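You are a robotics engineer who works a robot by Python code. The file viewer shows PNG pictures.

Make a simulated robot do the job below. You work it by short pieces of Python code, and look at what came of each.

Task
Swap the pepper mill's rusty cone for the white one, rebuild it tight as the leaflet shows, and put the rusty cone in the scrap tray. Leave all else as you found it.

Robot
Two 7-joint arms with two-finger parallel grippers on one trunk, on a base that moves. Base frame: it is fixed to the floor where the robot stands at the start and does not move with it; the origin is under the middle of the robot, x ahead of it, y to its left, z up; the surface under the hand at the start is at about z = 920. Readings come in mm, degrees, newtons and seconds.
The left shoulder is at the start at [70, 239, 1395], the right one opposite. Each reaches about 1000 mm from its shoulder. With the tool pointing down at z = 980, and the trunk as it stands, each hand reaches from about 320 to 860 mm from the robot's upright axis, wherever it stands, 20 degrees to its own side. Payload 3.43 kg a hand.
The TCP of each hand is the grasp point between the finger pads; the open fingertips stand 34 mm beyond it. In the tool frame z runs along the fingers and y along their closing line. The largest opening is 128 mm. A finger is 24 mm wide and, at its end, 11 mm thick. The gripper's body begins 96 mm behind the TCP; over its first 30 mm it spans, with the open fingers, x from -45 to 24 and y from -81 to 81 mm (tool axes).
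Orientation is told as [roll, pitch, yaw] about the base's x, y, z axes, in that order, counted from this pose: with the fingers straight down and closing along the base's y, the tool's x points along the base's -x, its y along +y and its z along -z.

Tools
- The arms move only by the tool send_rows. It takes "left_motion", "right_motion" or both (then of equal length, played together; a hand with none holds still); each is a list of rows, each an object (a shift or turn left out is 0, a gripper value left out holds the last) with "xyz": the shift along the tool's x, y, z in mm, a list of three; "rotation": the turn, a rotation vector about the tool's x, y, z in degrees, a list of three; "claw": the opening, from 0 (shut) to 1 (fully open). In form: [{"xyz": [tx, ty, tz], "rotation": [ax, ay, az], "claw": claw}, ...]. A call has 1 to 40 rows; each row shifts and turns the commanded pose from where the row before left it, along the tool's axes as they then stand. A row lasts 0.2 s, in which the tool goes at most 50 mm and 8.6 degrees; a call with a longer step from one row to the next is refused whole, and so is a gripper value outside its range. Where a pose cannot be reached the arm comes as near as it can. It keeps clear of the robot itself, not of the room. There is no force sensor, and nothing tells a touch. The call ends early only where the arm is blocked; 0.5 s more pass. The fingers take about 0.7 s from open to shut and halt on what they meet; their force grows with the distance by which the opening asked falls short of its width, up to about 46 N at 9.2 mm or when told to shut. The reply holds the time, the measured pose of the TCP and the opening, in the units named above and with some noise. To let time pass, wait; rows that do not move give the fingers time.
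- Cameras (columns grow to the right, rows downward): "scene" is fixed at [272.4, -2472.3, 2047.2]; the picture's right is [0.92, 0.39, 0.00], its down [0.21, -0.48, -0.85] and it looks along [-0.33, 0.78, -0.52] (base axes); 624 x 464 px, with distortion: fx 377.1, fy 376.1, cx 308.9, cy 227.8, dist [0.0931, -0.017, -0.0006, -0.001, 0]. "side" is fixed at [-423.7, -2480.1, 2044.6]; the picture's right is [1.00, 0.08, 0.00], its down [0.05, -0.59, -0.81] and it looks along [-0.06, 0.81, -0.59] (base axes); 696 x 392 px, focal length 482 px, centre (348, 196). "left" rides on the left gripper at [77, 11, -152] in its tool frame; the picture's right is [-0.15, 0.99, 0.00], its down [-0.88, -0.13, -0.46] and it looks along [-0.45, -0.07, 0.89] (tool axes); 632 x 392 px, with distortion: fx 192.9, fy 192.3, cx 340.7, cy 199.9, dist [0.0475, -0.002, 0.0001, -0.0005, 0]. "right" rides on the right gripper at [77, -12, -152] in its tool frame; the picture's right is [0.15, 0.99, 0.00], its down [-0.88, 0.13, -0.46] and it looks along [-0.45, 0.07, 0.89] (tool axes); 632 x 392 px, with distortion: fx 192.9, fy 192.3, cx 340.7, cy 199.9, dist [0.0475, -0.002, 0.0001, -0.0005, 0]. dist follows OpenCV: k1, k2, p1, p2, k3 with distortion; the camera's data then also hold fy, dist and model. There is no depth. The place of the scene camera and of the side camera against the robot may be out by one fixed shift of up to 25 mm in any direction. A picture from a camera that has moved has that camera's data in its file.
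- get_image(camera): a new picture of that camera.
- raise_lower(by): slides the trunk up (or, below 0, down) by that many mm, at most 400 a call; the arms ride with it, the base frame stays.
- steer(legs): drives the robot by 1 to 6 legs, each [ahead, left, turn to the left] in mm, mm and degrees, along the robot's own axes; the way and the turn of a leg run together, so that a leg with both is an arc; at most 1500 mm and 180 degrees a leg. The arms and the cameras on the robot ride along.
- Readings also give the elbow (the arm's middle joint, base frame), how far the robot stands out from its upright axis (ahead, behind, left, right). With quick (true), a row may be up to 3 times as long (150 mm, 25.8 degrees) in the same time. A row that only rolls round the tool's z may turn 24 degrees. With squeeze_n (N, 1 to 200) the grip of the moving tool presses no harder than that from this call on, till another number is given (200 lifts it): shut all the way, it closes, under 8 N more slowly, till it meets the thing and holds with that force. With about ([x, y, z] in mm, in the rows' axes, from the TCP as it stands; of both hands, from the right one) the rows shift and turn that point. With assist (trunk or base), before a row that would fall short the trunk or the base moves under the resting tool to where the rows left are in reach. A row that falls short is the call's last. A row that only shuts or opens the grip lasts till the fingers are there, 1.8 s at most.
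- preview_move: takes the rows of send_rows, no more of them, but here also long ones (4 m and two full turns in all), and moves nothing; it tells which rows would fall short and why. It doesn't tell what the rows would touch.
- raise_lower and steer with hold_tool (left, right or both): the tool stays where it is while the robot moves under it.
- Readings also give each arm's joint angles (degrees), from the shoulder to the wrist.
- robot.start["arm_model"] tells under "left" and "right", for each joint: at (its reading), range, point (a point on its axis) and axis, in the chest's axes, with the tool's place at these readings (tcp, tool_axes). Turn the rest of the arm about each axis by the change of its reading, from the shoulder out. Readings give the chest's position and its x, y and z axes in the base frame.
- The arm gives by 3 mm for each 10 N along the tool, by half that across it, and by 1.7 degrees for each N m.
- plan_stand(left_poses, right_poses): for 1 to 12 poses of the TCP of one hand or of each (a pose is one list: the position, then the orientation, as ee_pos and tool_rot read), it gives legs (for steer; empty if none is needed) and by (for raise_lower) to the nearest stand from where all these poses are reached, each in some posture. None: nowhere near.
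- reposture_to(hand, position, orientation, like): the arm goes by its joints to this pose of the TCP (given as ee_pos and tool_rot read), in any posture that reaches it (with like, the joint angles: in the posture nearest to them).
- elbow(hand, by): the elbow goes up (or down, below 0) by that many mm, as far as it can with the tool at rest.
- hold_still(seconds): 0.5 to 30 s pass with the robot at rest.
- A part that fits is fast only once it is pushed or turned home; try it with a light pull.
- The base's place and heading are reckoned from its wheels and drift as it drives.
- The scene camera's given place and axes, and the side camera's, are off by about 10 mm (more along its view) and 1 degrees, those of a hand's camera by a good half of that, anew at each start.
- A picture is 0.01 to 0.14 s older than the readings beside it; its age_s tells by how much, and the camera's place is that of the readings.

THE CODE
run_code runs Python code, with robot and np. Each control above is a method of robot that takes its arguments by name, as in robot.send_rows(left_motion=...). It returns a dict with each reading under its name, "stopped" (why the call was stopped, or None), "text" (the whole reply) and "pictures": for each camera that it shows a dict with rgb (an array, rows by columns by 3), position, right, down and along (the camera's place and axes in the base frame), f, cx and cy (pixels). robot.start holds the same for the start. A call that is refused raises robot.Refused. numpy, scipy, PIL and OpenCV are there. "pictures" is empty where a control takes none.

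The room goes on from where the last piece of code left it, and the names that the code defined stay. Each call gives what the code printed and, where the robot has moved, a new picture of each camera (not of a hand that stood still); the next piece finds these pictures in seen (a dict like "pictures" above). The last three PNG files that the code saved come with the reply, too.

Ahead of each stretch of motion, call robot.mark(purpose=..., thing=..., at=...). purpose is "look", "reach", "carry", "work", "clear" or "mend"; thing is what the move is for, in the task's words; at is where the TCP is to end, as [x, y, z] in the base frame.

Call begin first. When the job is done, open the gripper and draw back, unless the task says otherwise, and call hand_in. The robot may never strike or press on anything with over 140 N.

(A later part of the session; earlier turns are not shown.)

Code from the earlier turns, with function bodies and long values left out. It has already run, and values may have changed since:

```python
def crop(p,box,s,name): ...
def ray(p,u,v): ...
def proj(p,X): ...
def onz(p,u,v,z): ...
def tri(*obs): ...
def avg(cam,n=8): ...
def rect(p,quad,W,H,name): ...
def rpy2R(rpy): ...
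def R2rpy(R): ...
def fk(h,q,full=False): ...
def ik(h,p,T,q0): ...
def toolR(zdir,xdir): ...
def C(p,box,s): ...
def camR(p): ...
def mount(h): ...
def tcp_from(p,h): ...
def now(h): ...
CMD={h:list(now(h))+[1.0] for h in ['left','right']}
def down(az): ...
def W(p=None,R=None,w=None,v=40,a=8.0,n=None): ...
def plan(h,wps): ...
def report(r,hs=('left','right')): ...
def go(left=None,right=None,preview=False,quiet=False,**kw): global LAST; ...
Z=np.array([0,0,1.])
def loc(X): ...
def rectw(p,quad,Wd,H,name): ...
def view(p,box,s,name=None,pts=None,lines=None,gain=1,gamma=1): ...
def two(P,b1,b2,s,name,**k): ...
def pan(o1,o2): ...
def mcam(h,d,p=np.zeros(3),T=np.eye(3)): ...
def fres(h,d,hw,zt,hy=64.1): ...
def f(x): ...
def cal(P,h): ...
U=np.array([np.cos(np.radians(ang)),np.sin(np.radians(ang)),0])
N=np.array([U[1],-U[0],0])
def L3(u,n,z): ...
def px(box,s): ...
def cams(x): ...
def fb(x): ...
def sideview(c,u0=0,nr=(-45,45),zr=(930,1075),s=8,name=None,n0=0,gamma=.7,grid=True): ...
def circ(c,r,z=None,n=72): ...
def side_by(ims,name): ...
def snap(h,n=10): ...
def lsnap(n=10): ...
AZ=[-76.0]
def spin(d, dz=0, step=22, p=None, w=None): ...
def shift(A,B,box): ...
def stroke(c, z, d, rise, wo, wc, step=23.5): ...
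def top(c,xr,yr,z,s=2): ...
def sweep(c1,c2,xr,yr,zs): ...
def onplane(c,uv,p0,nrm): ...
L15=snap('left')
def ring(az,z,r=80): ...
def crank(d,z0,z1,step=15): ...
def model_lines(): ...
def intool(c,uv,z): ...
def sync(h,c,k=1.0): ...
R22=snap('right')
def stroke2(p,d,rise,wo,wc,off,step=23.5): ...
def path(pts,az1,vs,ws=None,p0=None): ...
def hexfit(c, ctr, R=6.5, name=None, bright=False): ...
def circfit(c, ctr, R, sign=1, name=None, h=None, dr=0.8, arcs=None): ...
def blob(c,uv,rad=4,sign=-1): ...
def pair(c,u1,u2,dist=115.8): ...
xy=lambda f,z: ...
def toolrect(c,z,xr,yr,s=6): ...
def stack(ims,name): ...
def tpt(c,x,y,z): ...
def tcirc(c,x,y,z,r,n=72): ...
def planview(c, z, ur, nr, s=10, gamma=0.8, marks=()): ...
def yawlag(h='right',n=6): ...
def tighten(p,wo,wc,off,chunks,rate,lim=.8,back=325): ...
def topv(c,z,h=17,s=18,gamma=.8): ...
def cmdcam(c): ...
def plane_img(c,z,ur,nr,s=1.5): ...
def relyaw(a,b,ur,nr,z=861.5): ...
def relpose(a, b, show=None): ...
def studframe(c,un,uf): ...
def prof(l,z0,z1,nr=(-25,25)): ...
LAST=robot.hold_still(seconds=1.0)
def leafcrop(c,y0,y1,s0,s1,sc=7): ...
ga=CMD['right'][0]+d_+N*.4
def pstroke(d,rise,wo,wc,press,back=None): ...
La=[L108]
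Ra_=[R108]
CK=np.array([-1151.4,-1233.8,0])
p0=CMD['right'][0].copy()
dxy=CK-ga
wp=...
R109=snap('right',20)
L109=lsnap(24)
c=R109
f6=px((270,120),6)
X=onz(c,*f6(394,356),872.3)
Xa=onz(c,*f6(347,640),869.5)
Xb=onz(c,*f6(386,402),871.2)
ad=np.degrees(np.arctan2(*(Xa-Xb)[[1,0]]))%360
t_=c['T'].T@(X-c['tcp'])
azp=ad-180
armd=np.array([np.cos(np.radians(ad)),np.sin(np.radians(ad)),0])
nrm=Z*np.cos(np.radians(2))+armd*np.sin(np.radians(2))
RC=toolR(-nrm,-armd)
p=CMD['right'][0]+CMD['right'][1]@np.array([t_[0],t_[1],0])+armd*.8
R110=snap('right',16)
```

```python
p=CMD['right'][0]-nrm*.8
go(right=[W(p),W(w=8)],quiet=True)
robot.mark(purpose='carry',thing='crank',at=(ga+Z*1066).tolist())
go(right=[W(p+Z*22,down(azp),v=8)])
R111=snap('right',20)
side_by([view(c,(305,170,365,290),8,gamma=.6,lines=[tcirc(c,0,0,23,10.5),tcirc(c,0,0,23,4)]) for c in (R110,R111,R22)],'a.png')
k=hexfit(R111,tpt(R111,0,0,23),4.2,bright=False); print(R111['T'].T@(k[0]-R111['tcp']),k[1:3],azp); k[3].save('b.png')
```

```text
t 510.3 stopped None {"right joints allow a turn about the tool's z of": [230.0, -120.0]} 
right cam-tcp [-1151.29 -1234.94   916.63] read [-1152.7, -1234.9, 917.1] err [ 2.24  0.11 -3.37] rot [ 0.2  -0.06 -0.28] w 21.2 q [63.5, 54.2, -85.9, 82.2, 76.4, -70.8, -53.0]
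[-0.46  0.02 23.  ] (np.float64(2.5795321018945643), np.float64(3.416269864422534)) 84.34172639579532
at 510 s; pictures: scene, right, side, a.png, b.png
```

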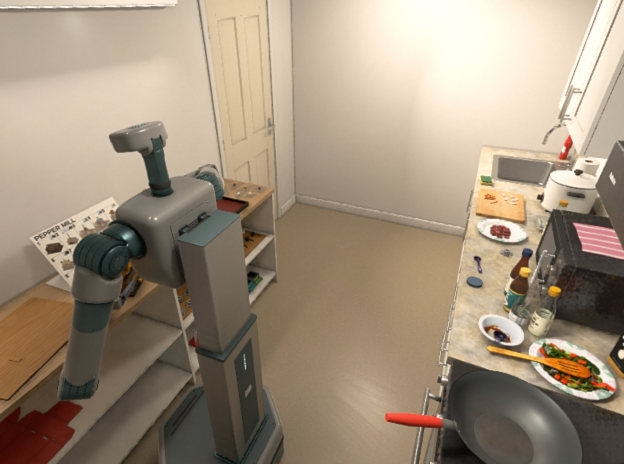

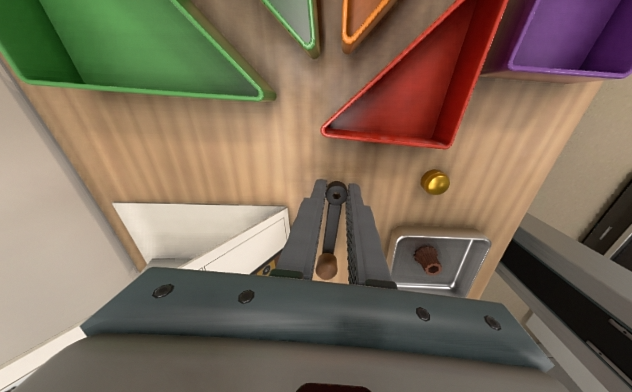

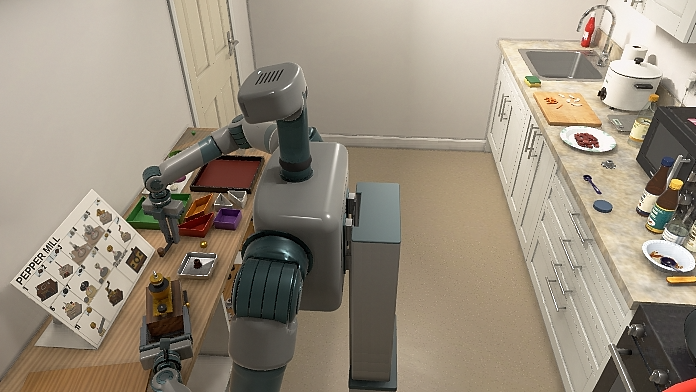

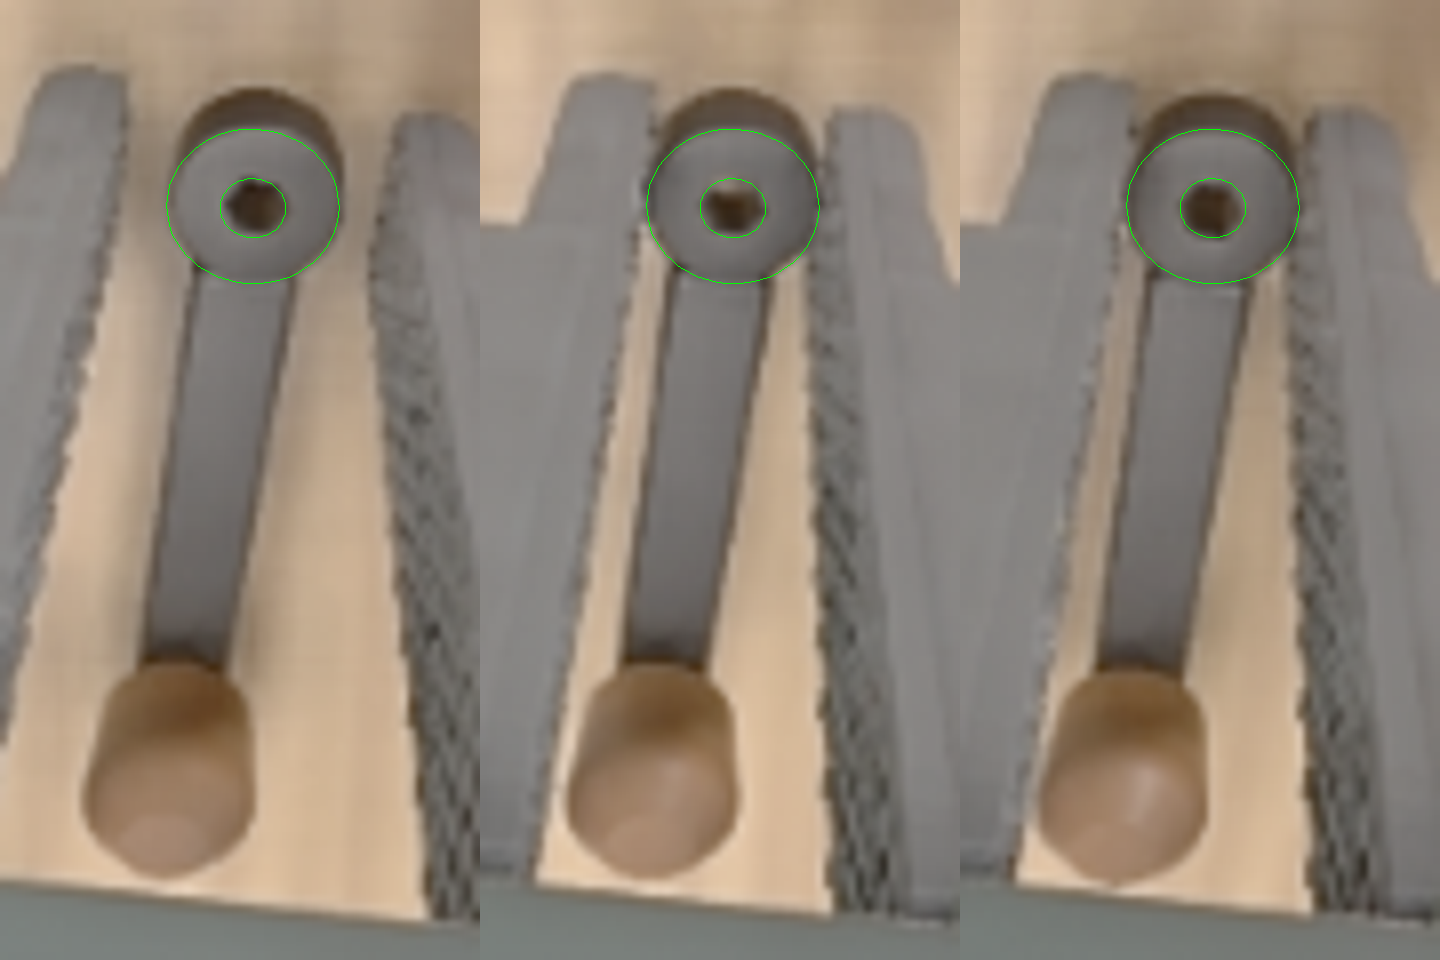

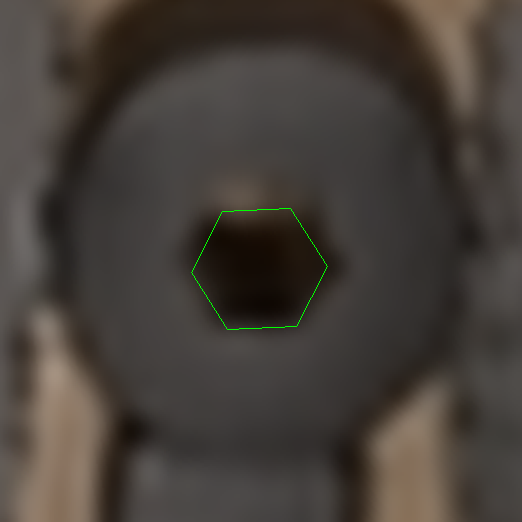

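```python
p0=CMD['right'][0].copy(); gk=L3(2.0,1.6,0); dxy=gk-np.r_[p0[:2],0]
robot.mark(purpose='carry',thing='crank',at=(gk+Z*1068).tolist())
go(right=path([p0+dxy*.05+Z*45,p0+dxy*.5+Z*160,gk-dxy*.1+Z*1108,gk+Z*1104,gk+Z*1094],-22.7,[25,40,34,14,5]))
R112=snap('right',24); L112=lsnap(24)
side_by([sideview(L112,0,(-35,35),(1010,1066),14),view(R112,(312,160,362,215),18,gamma=.7,lines=[tcirc(R112,0,0,23,10.5),tcirc(R112,0,0,61,17.3)])],'a.png')
```

```text
t 514.2 stopped None {"right joints allow a turn about the tool's z of": [70.0, -280.0]} 
right cam-tcp [-1042.86 -1550.34  1090.59] read [-1043.2, -1548.6, 1092.5] err [ 1.7  -2.04 -3.41] rot [-0.12 -0.05 -0.2 ] w 21.2 q [72.9, 33.8, -78.9, 118.3, 78.0, -97.7, 106.5]
at 514 s; pictures: scene, right, side, a.png
```

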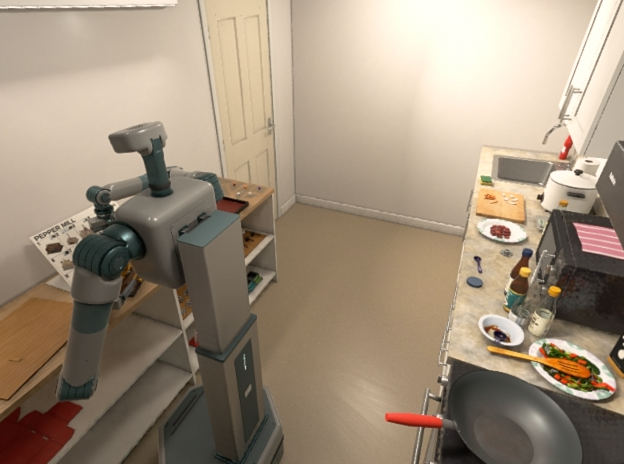

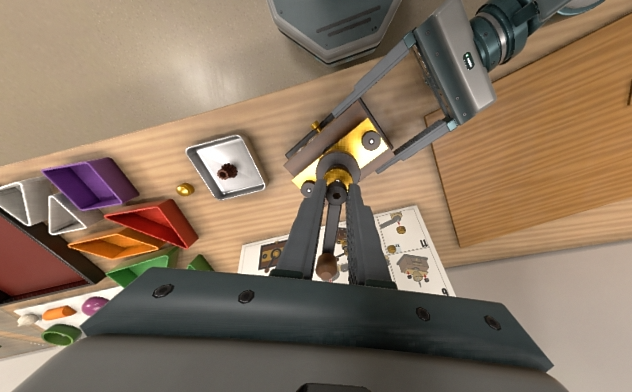

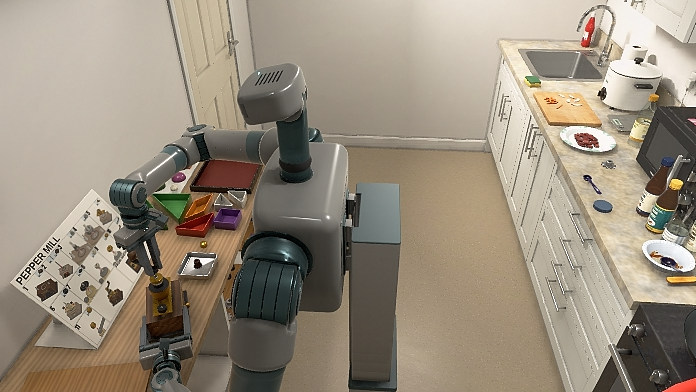

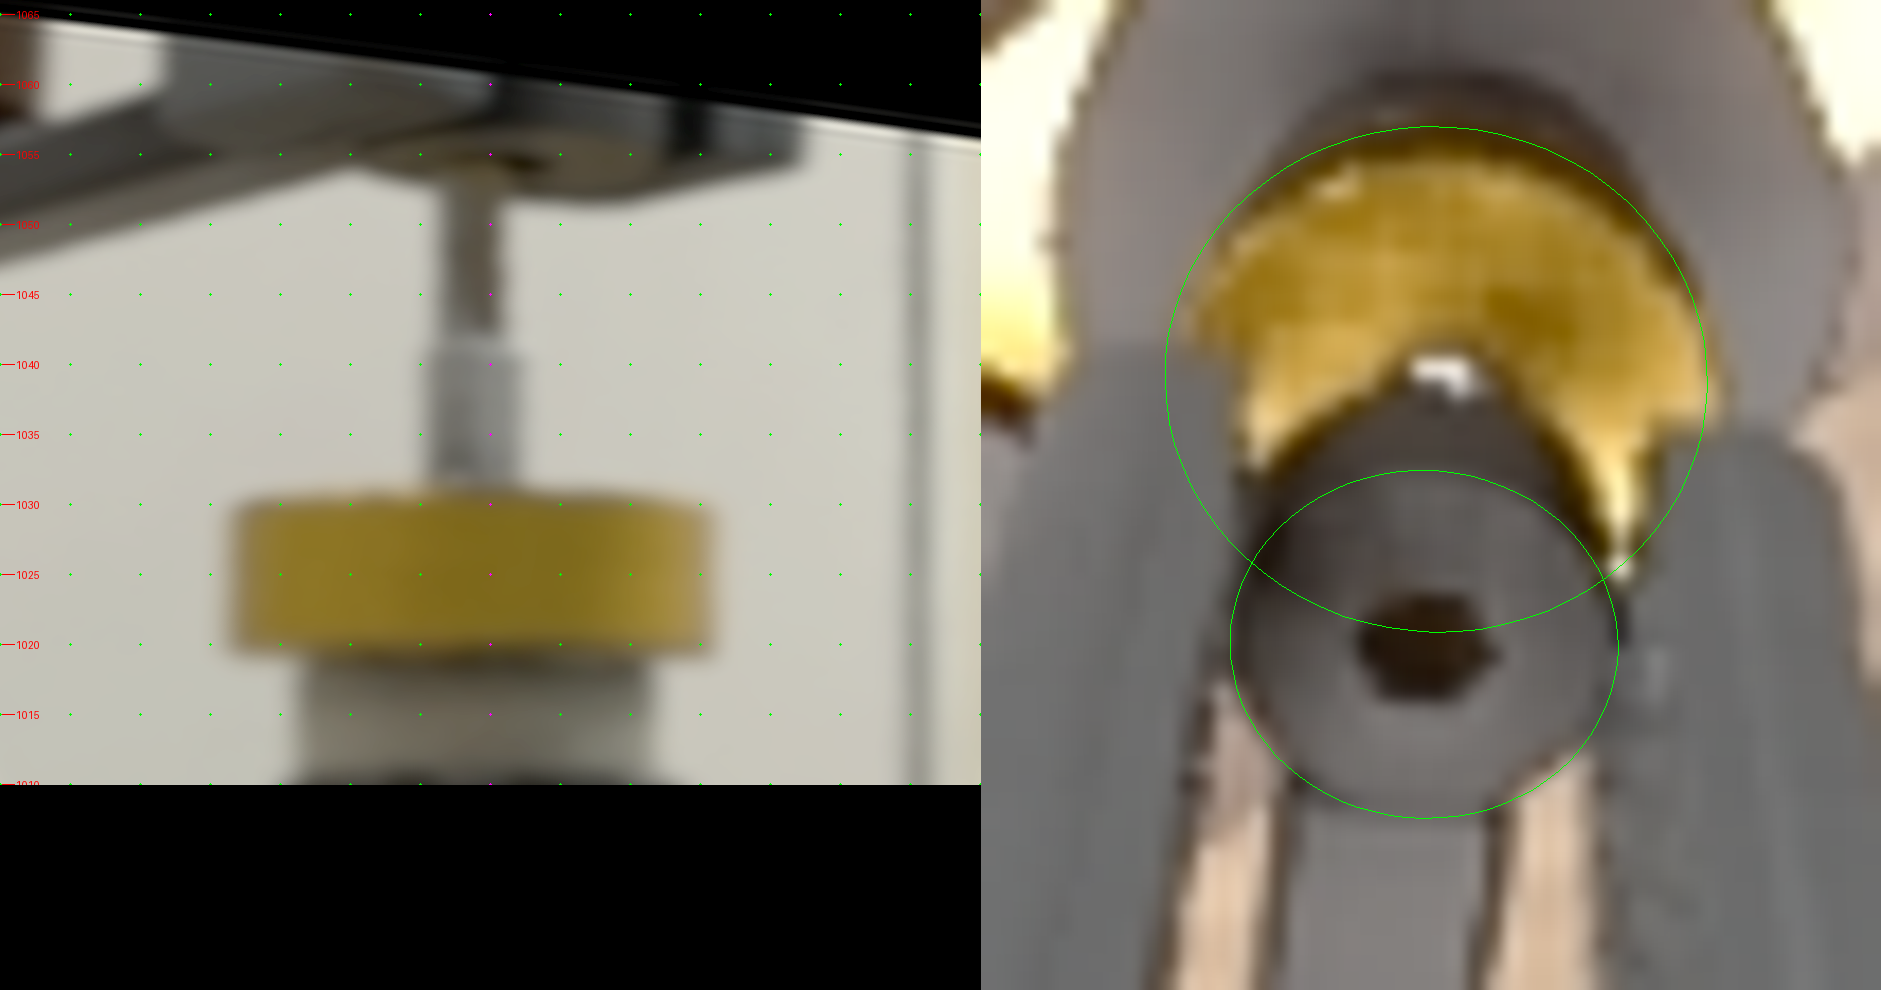

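```python
import inspect
Rn=snap('right',10); Ln=lsnap(10)
print(loc(Rn['tcp']), loc(CMD['right'][0]))
a=sideview(Ln,0,(-30,30),(1005,1080),12)
sx=intool(Rn,L3(0,0,1030)) if False else None
c=proj(Rn,tpt(Rn,0,0,40)); print(c)
c=np.ravel(c)
b=view(Rn,(int(c[0])-45,int(c[1])-45,int(c[0])+45,int(c[1])+45),10,gamma=.7)
side_by([a,b],'a.png')
view(Rn,(0,0,632,392),2,'b.png')
```

```text
[   0.29    2.48 1091.54] [   2.     1.6 1094. ]
[336.46 188.5 ]
at 514 s; pictures: a.png, b.png
```

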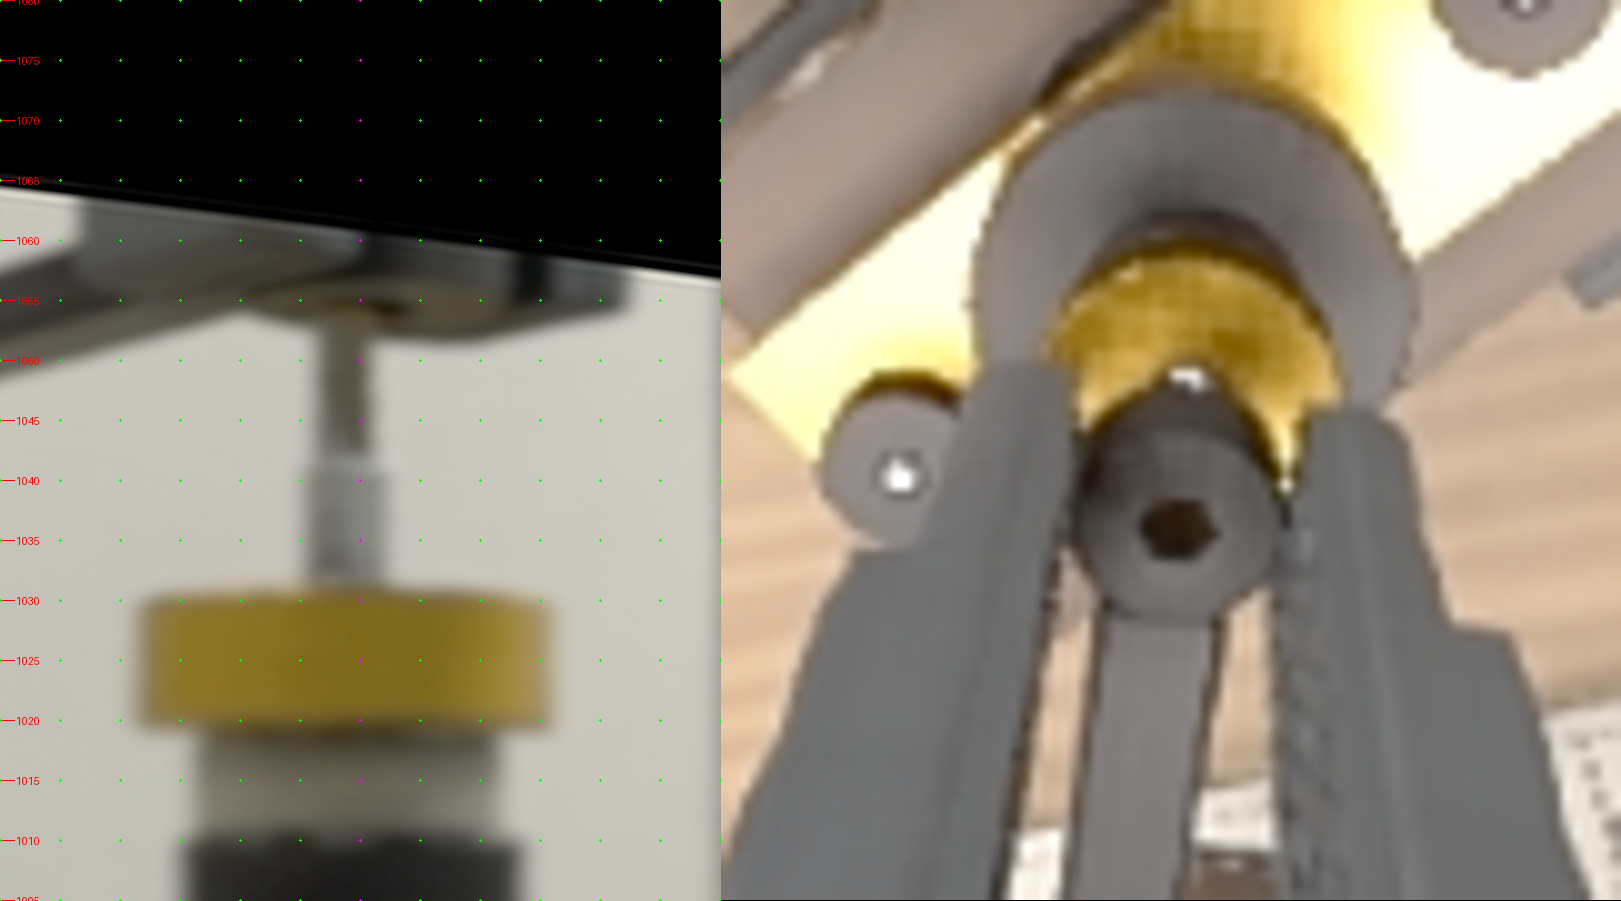

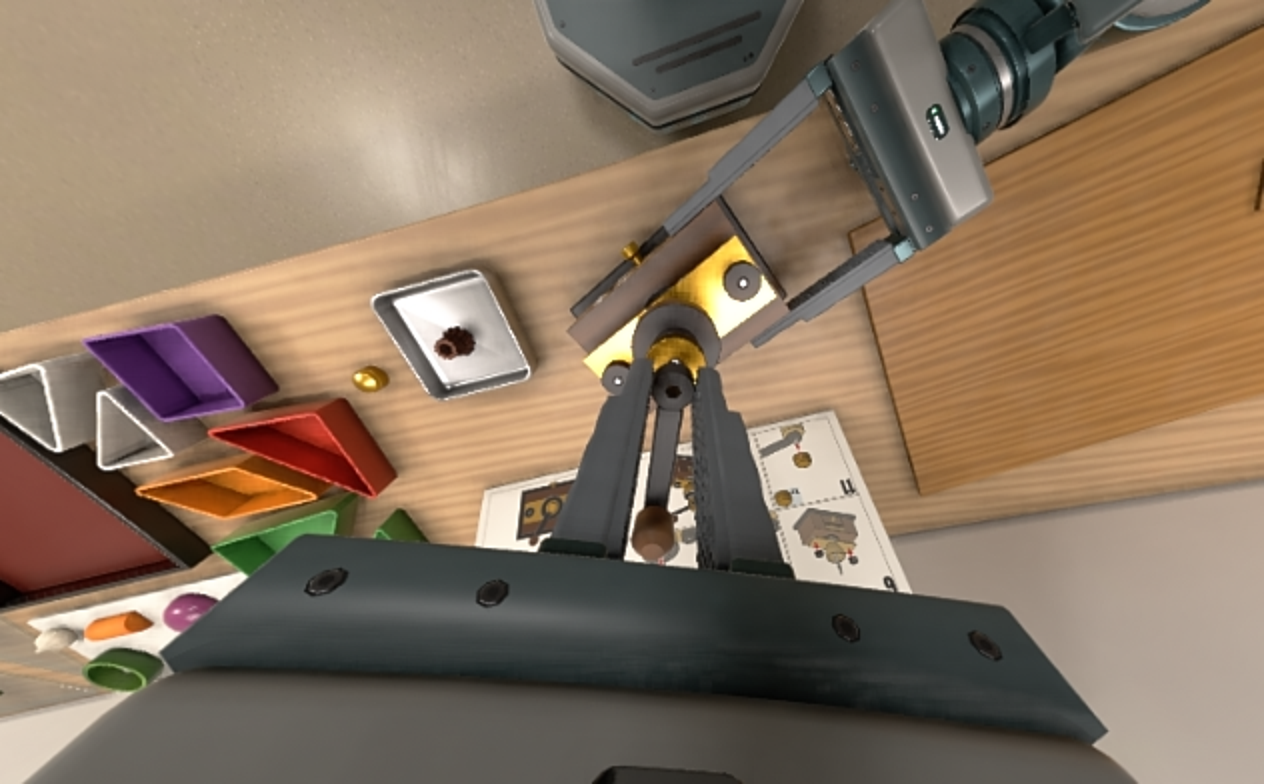

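```python
c0=np.ravel(proj(Rn,tpt(Rn,0,0,40))); box=(int(c0[0])-30,int(c0[1])-32,int(c0[0])+30,int(c0[1])+28)
view(Rn,box,16,'a.png',gamma=.8)
print(box)
print(Rn['T'])
for nm,v in (('x',Rn['T'][:,0]),('y',Rn['T'][:,1])): print(nm,v@U,v@N)
```

```text
(306, 156, 366, 216)
[[ 0.92 -0.39  0.  ]
 [-0.39 -0.92 -0.  ]
 [ 0.    0.   -1.  ]]
x -0.745518856773752 0.6664824095330166
y -0.6664806156926808 -0.7455207554406745
at 514 s; pictures: a.png
```

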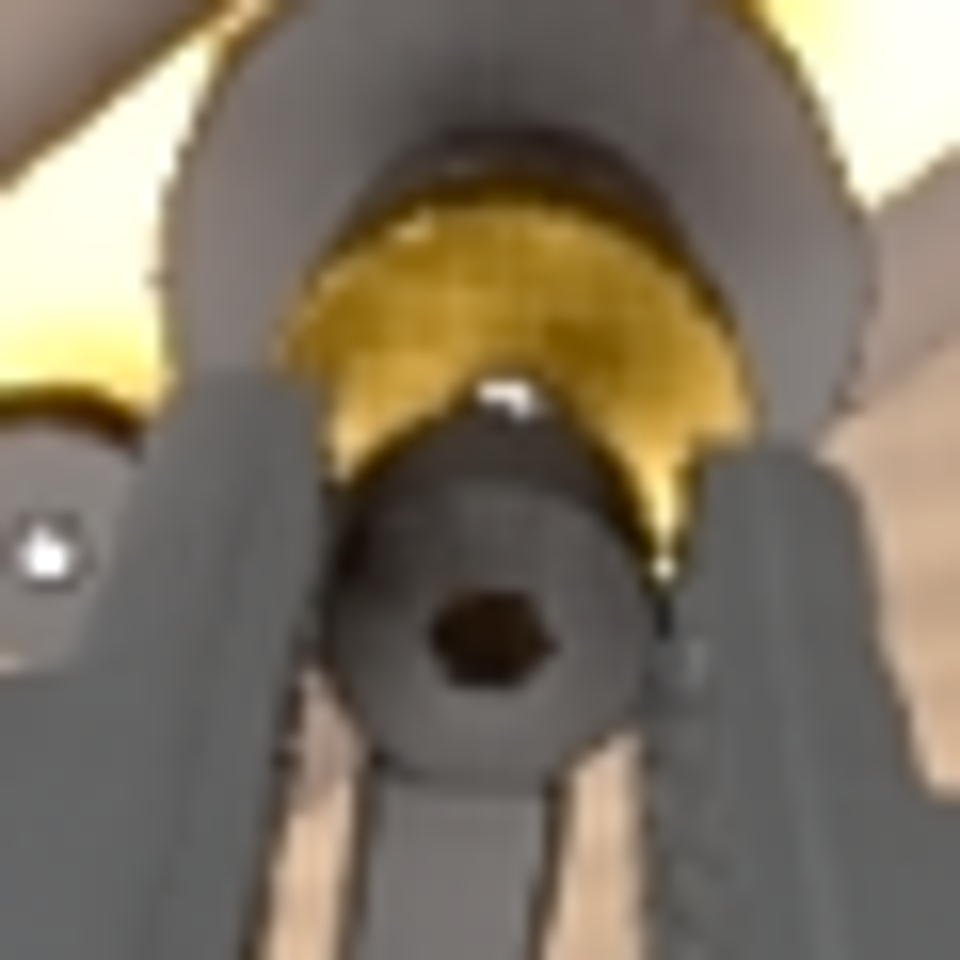

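```python
f=lambda x,y:(306+x/16-.5,156+y/16-.5)
print('bore',intool(Rn,f(492,638),23))
# nut top rim points
pts=[(290,325),(350,255),(420,215),(510,200),(600,220),(680,285),(735,370),(750,430)]
for z in (55,57,59,61):
    Q=np.array([intool(Rn,f(*p),z)[:2] for p in pts])
    A=np.c_[2*Q,np.ones(len(Q))]; s=np.linalg.lstsq(A,(Q**2).sum(1),rcond=None)[0]; print(z,s[:2],np.sqrt(s[2]+s[:2]@s[:2]))
    print('  collar',intool(Rn,f(508,395),z-1))
lid=[(160,280),(178,160),(230,50),(790,40),(850,160),(872,280),(850,400)]
for z in (84,87,90):
    Q=np.array([intool(Rn,f(*p),z)[:2] for p in lid])
    A=np.c_[2*Q,np.ones(len(Q))]; s=np.linalg.lstsq(A,(Q**2).sum(1),rcond=None)[0]; print(z,s[:2],np.sqrt(s[2]+s[:2]@s[:2]))
```

```text
bore [ 0.21  0.09 23.  ]
55 [0.53 0.29] 16.874522301682166
  collar [ 3.93  0.07 54.  ]
57 [-0.29  0.38] 17.04237122248984
  collar [ 3.14  0.15 56.  ]
59 [-1.1   0.46] 17.21022014329758
  collar [ 2.36  0.23 58.  ]
61 [-1.91  0.54] 17.378069064105265
  collar [ 1.58  0.31 60.  ]
84 [1.67 0.62] 27.918518904148616
87 [0.62 0.74] 28.282565888067065
90 [-0.43  0.85] 28.64661287198566
at 514 s; pictures: none, as the robot has not moved
```

```python
gk=L3(3.0,-0.6,0)
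robot.mark(purpose="carry",thing="crank",at=list(gk+Z*1072))
go(right=[W(gk+Z*1094.5),W(gk+Z*1094)])
def both(zr=(1005,1065),name='a.png'):
    global Rn,Ln
    Rn=snap('right',10); Ln=lsnap(10)
    print('tcp',loc(Rn['tcp']),'cmd',loc(CMD['right'][0]),'w',Rn['w'])
    a=sideview(Ln,0,(-25,25),zr,16)
    b=view(Rn,(306,156,366,216),16,gamma=.8)
    side_by([a,b],name)
both()
```

```text
t 515.0 stopped None {"right joints allow a turn about the tool's z of": [70.0, -280.0]} 
right cam-tcp [-1044.97 -1548.83  1090.  ] read [-1046.5, -1548.9, 1091.3] err [ 2.   -0.49 -4.  ] rot [-0.12 -0.13 -0.21] w 21.2 q [73.0, 33.7, -78.9, 117.7, 78.1, -97.6, 105.9]
tcp [   2.      0.3  1090.65] cmd [   3.    -0.6 1094. ] w 21.2
at 515 s; pictures: scene, right, side, a.png
```

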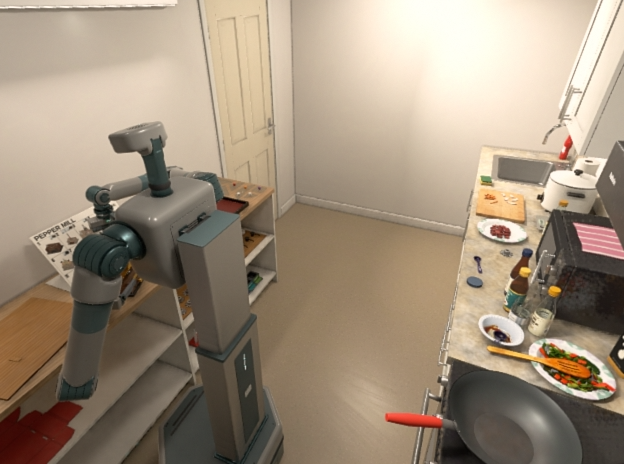

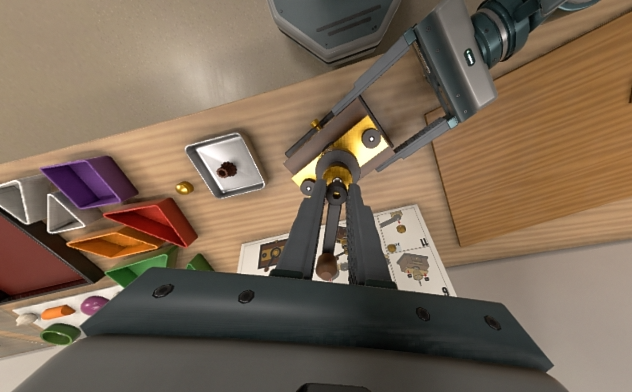

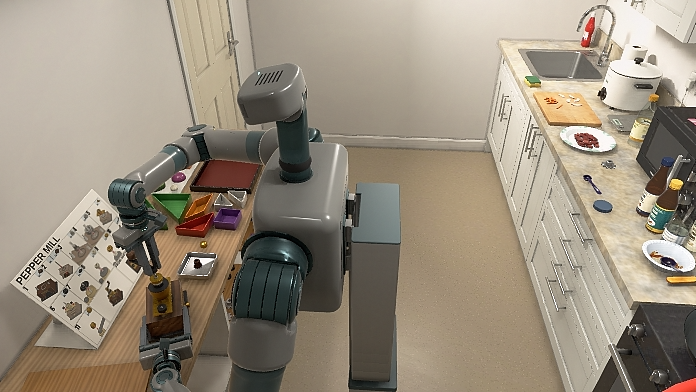

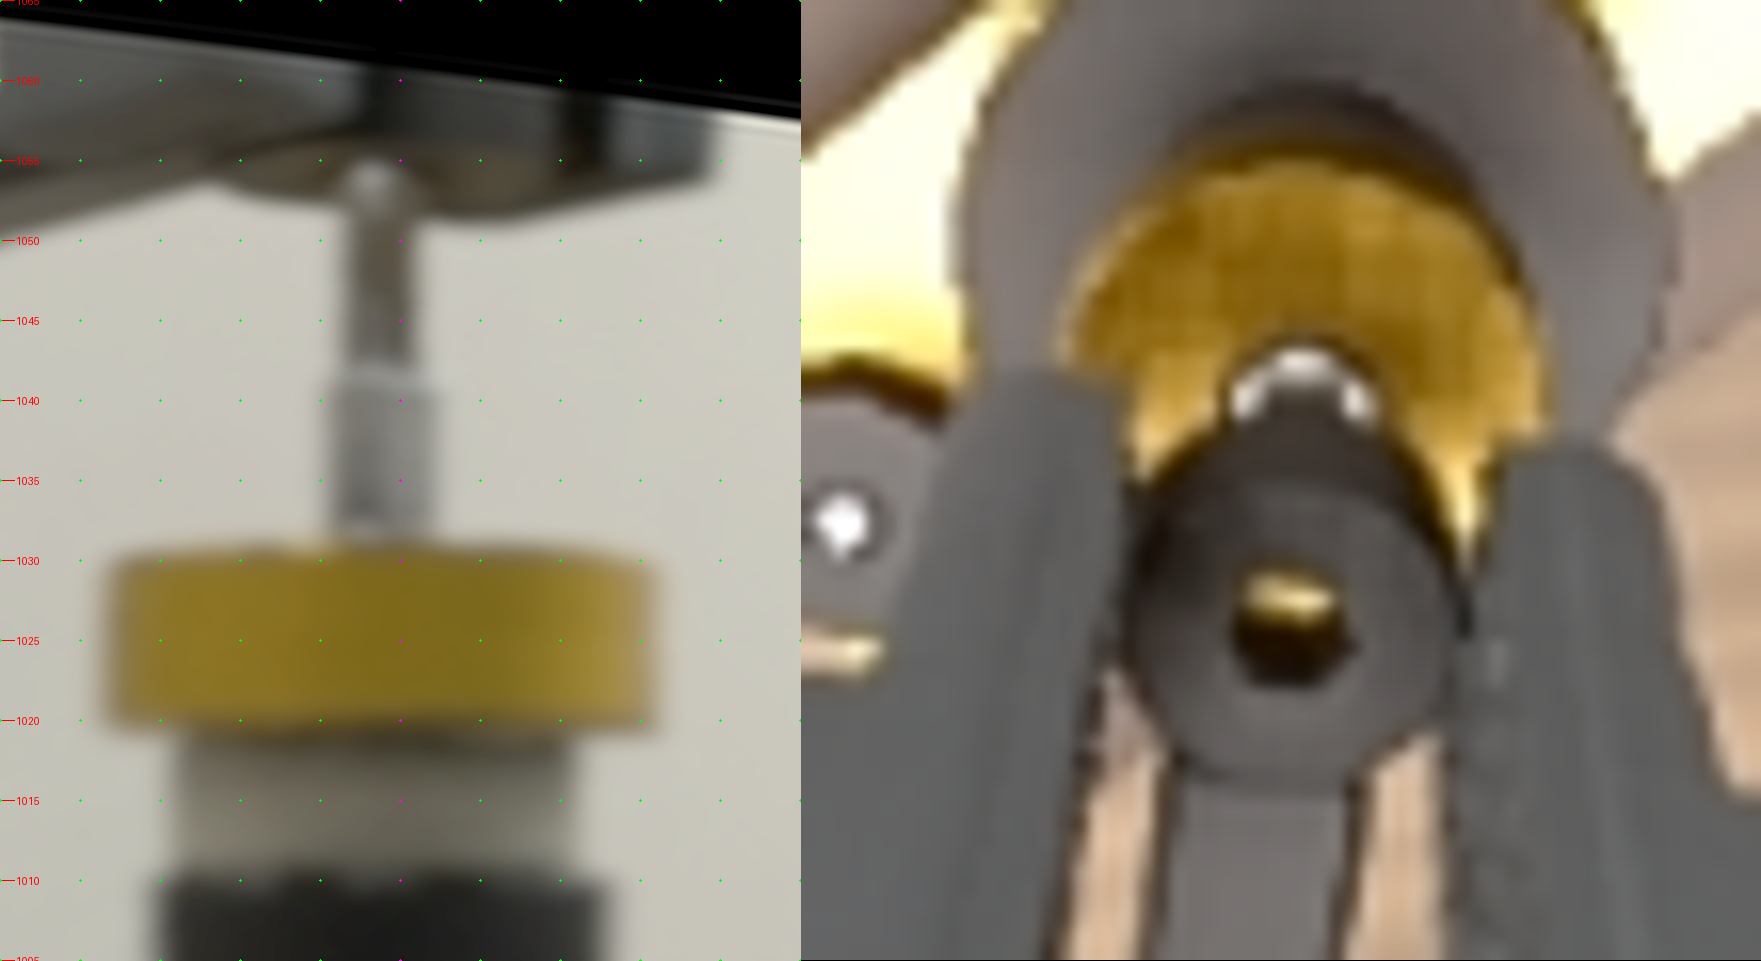

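```python
g=lambda x,y:f(x-801,y)
def cf(pts,z):
    Q=np.array([intool(Rn,g(*p),z)[:2] for p in pts])
    A=np.c_[2*Q,np.ones(len(Q))]; s=np.linalg.lstsq(A,(Q**2).sum(1),rcond=None)[0]; return s[:2],np.sqrt(s[2]+s[:2]@s[:2])
print('bore',intool(Rn,g(1291,635),23))
for z in (57,58.5,60):
    print(z,'collar',cf([(1243,403),(1265,372),(1303,360),(1340,375),(1358,405)],z-1),'nut',cf([(1062,340),(1090,265),(1170,190),(1290,160),(1400,178),(1480,240),(1530,320),(1545,410)],z))
print('hub',cf([(1135,630),(1160,545),(1220,497),(1300,480),(1380,505),(1435,560),(1455,640),(1430,725),(1350,780),(1200,770),(1150,705)],23))
```

```text
bore [ 0.4  -0.06 23.  ]
57 collar (array([ 1.54, -0.22]), np.float64(4.110016477533252)) nut (array([ 2.61, -0.48]), np.float64(17.14542600093457))
58.5 collar (array([ 0.94, -0.16]), np.float64(4.140526133278953)) nut (array([ 2.02, -0.42]), np.float64(17.27207392510584))
60 collar (array([ 0.34, -0.1 ]), np.float64(4.171035789024519)) nut (array([ 1.44, -0.37]), np.float64(17.39872184927708))
hub (array([0.1 , 0.15]), np.float64(10.225914440963697))
at 515 s; pictures: none, as the robot has not moved
```

```python
gk=L3(2.8,-0.4,0)
go(right=[W(gk+Z*1083,v=3)])
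both()
```

```text
t 516.2 stopped None {"right joints allow a turn about the tool's z of": [70.0, -280.0]} 
right cam-tcp [-1045.24 -1549.15  1080.32] read [-1047.1, -1548.1, 1080.1] err [ 1.47 -0.71 -2.68] rot [-0.16 -0.1  -0.21] w 21.2 q [72.0, 33.8, -79.4, 117.5, 76.8, -96.9, 105.6]
tcp [   2.4     0.01 1080.21] cmd [   2.8   -0.4 1083. ] w 21.2
at 516 s; pictures: scene, right, side, a.png
```

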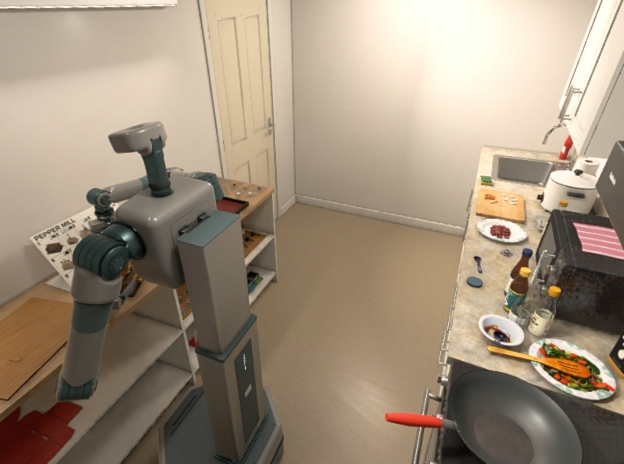

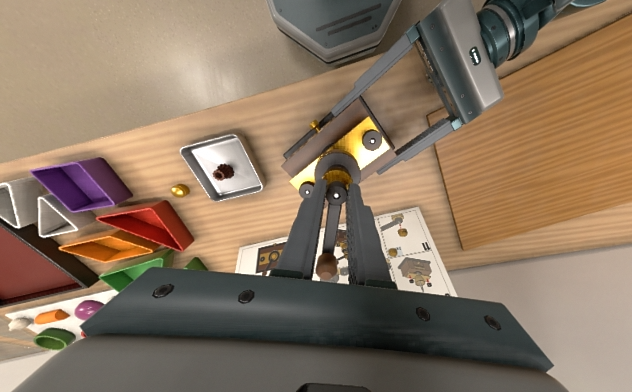

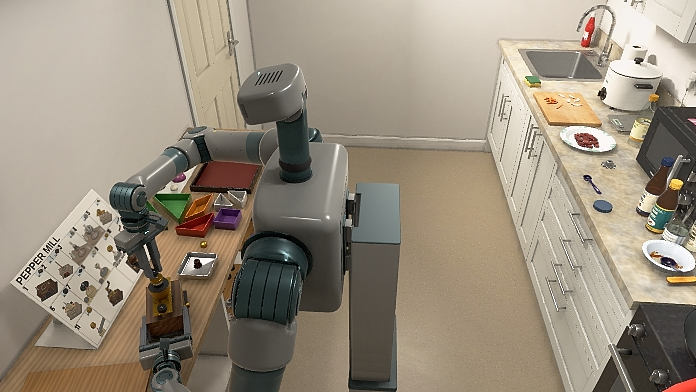

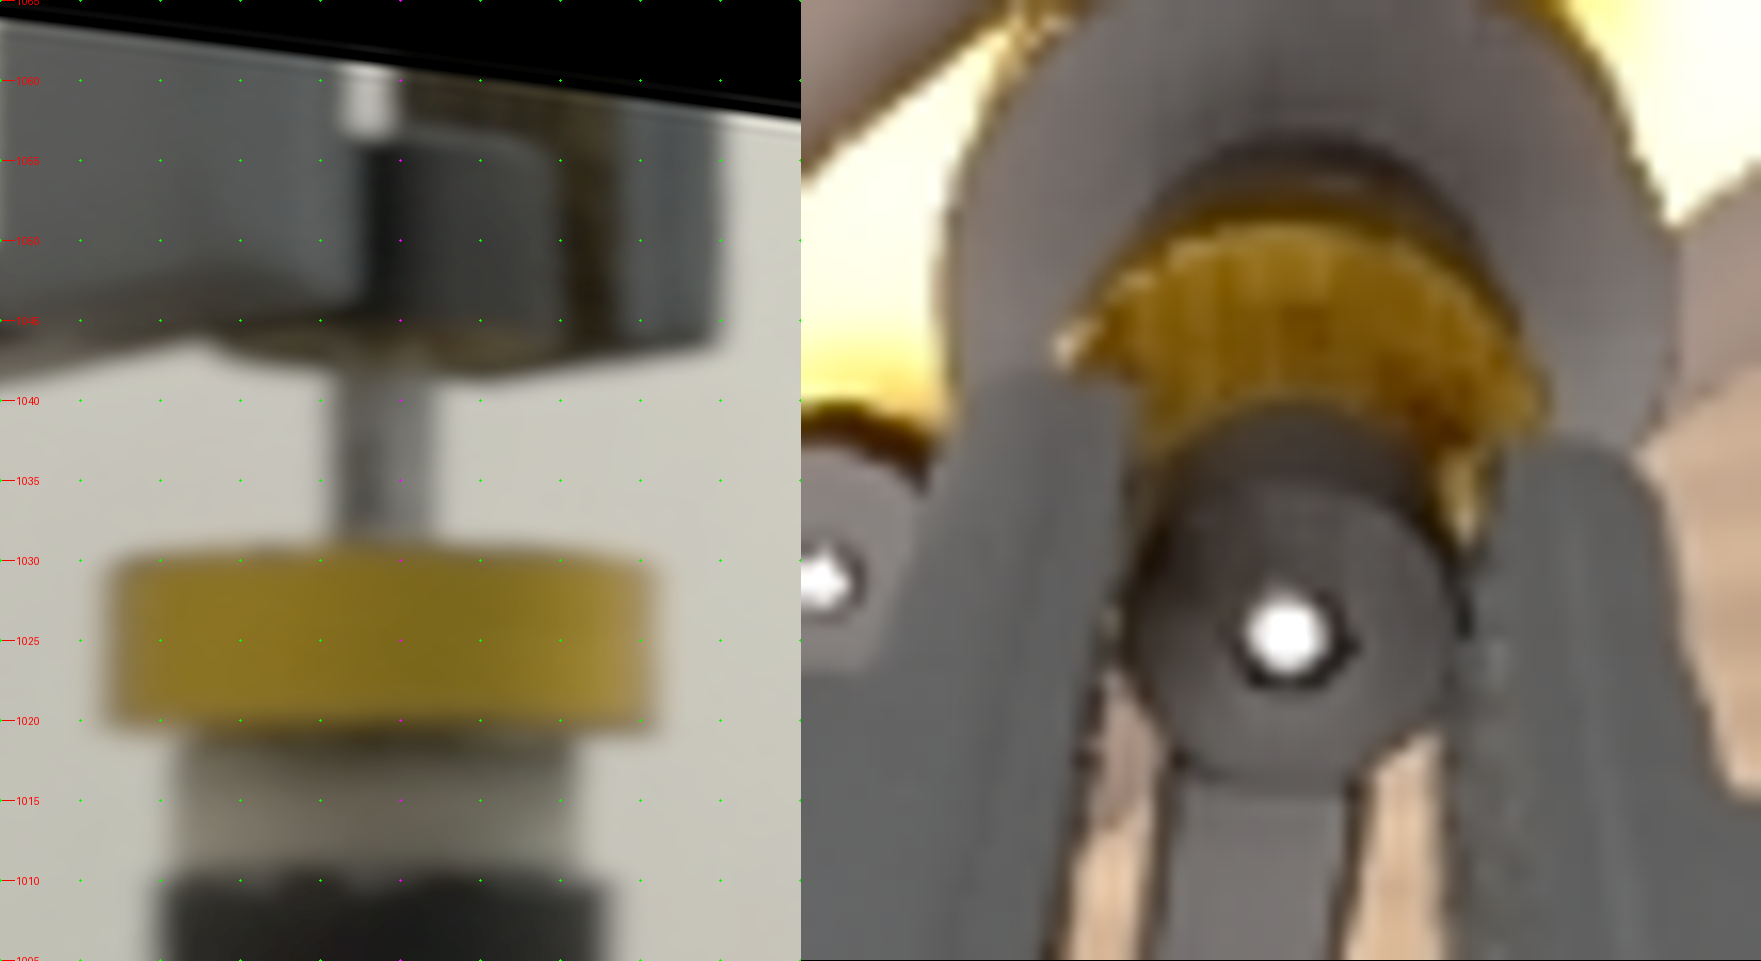

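```python
view(Rn,(326,185,347,206),40,'a.png',gamma=.6)
```

```text
at 516 s; pictures: a.png
```

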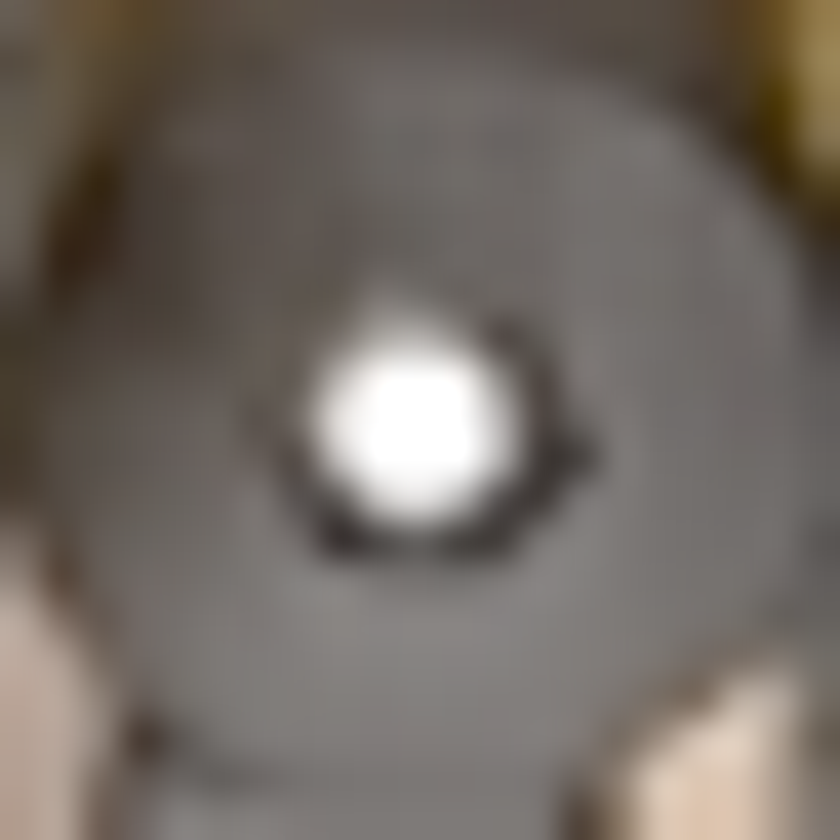

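```python
gk=L3(3.2,-0.3,0)
go(right=[W(gk+Z*1082.3),W(gk+Z*1077,v=1.5)])
both()
```

```text
t 517.7 stopped None {"right joints allow a turn about the tool's z of": [70.0, -280.0]} 
right cam-tcp [-1044.62 -1549.15  1074.01] read [-1046.4, -1548.5, 1073.8] err [ 2.17 -1.11 -2.99] rot [-0.15 -0.11 -0.19] w 21.2 q [71.5, 33.8, -79.7, 117.2, 76.1, -96.6, 105.3]
tcp [   1.94    0.52 1073.9 ] cmd [   3.2   -0.3 1077. ] w 21.2
at 518 s; pictures: scene, right, side, a.png
```

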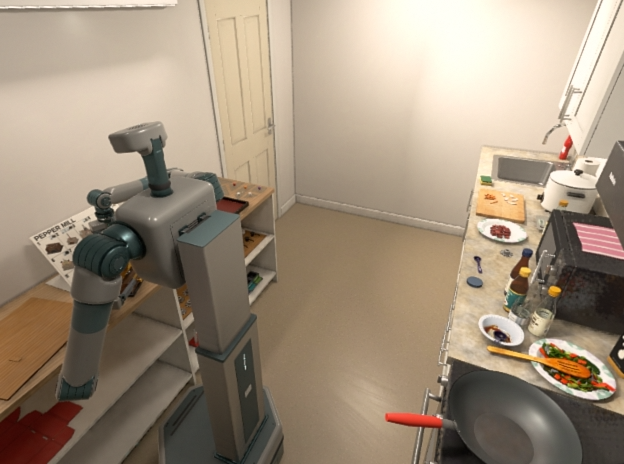

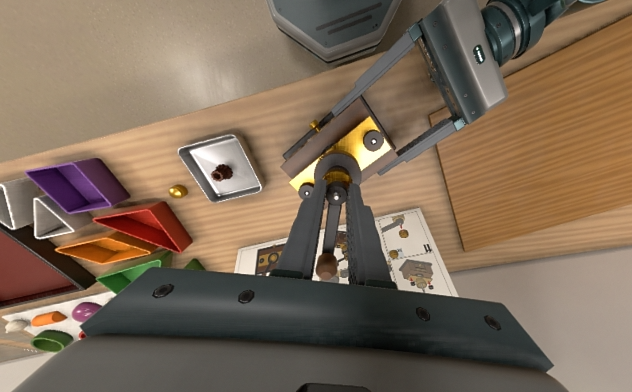

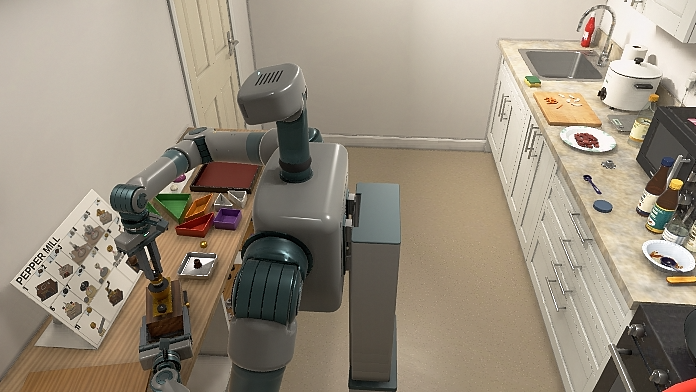

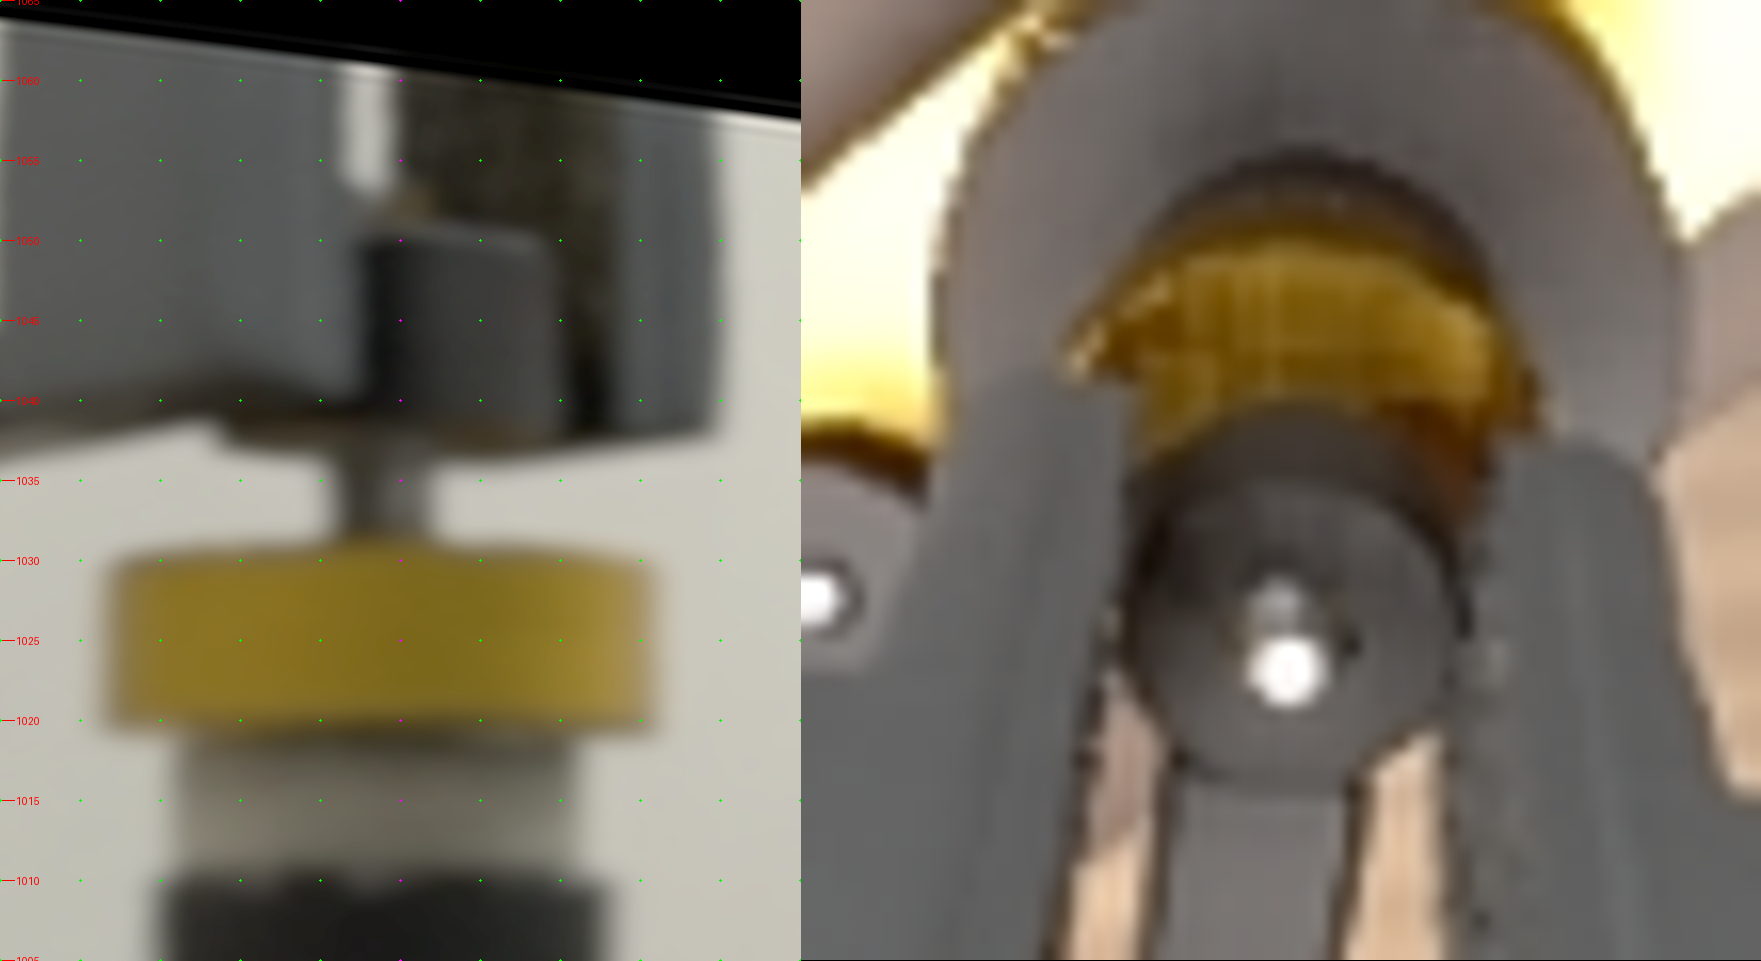

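```python
go(right=[W(gk+Z*1070.8,v=1.6)])
both(name='a.png')
robot.mark(purpose="work",thing="crank",at=list(gk+Z*1070.8))
go(right=spin(19,step=5))
print(AZ,yawlag())
both(name='b.png')
```

```text
t 518.7 stopped None {"right joints allow a turn about the tool's z of": [70.0, -280.0]} 
right cam-tcp [-1044.79 -1549.21  1068.42] read [-1046.9, -1548.6, 1068.0] err [ 2.   -1.17 -2.38] rot [-0.19 -0.09 -0.15] w 21.2 q [71.0, 33.8, -80.0, 117.0, 75.5, -96.2, 105.1]
tcp [   2.01    0.18 1068.21] cmd [   3.2   -0.3 1070.8] w 21.2
t 520.1 stopped None {"right joints allow a turn about the tool's z of": [90.0, -260.0]} 
right cam-tcp [-1044.44 -1549.75  1068.52] read [-1046.4, -1549.0, 1068.2] err [ 2.34 -1.71 -2.28] rot [ 0.03 -0.13 -0.14] w 21.2 q [72.0, 33.8, -81.3, 117.1, 76.0, -95.3, 86.5]
[-3.6999999999999993] -0.14
tcp [   1.4     0.36 1068.36] cmd [   3.2   -0.3 1070.8] w 21.2
at 520 s; pictures: scene, right, side, a.png, b.png
```

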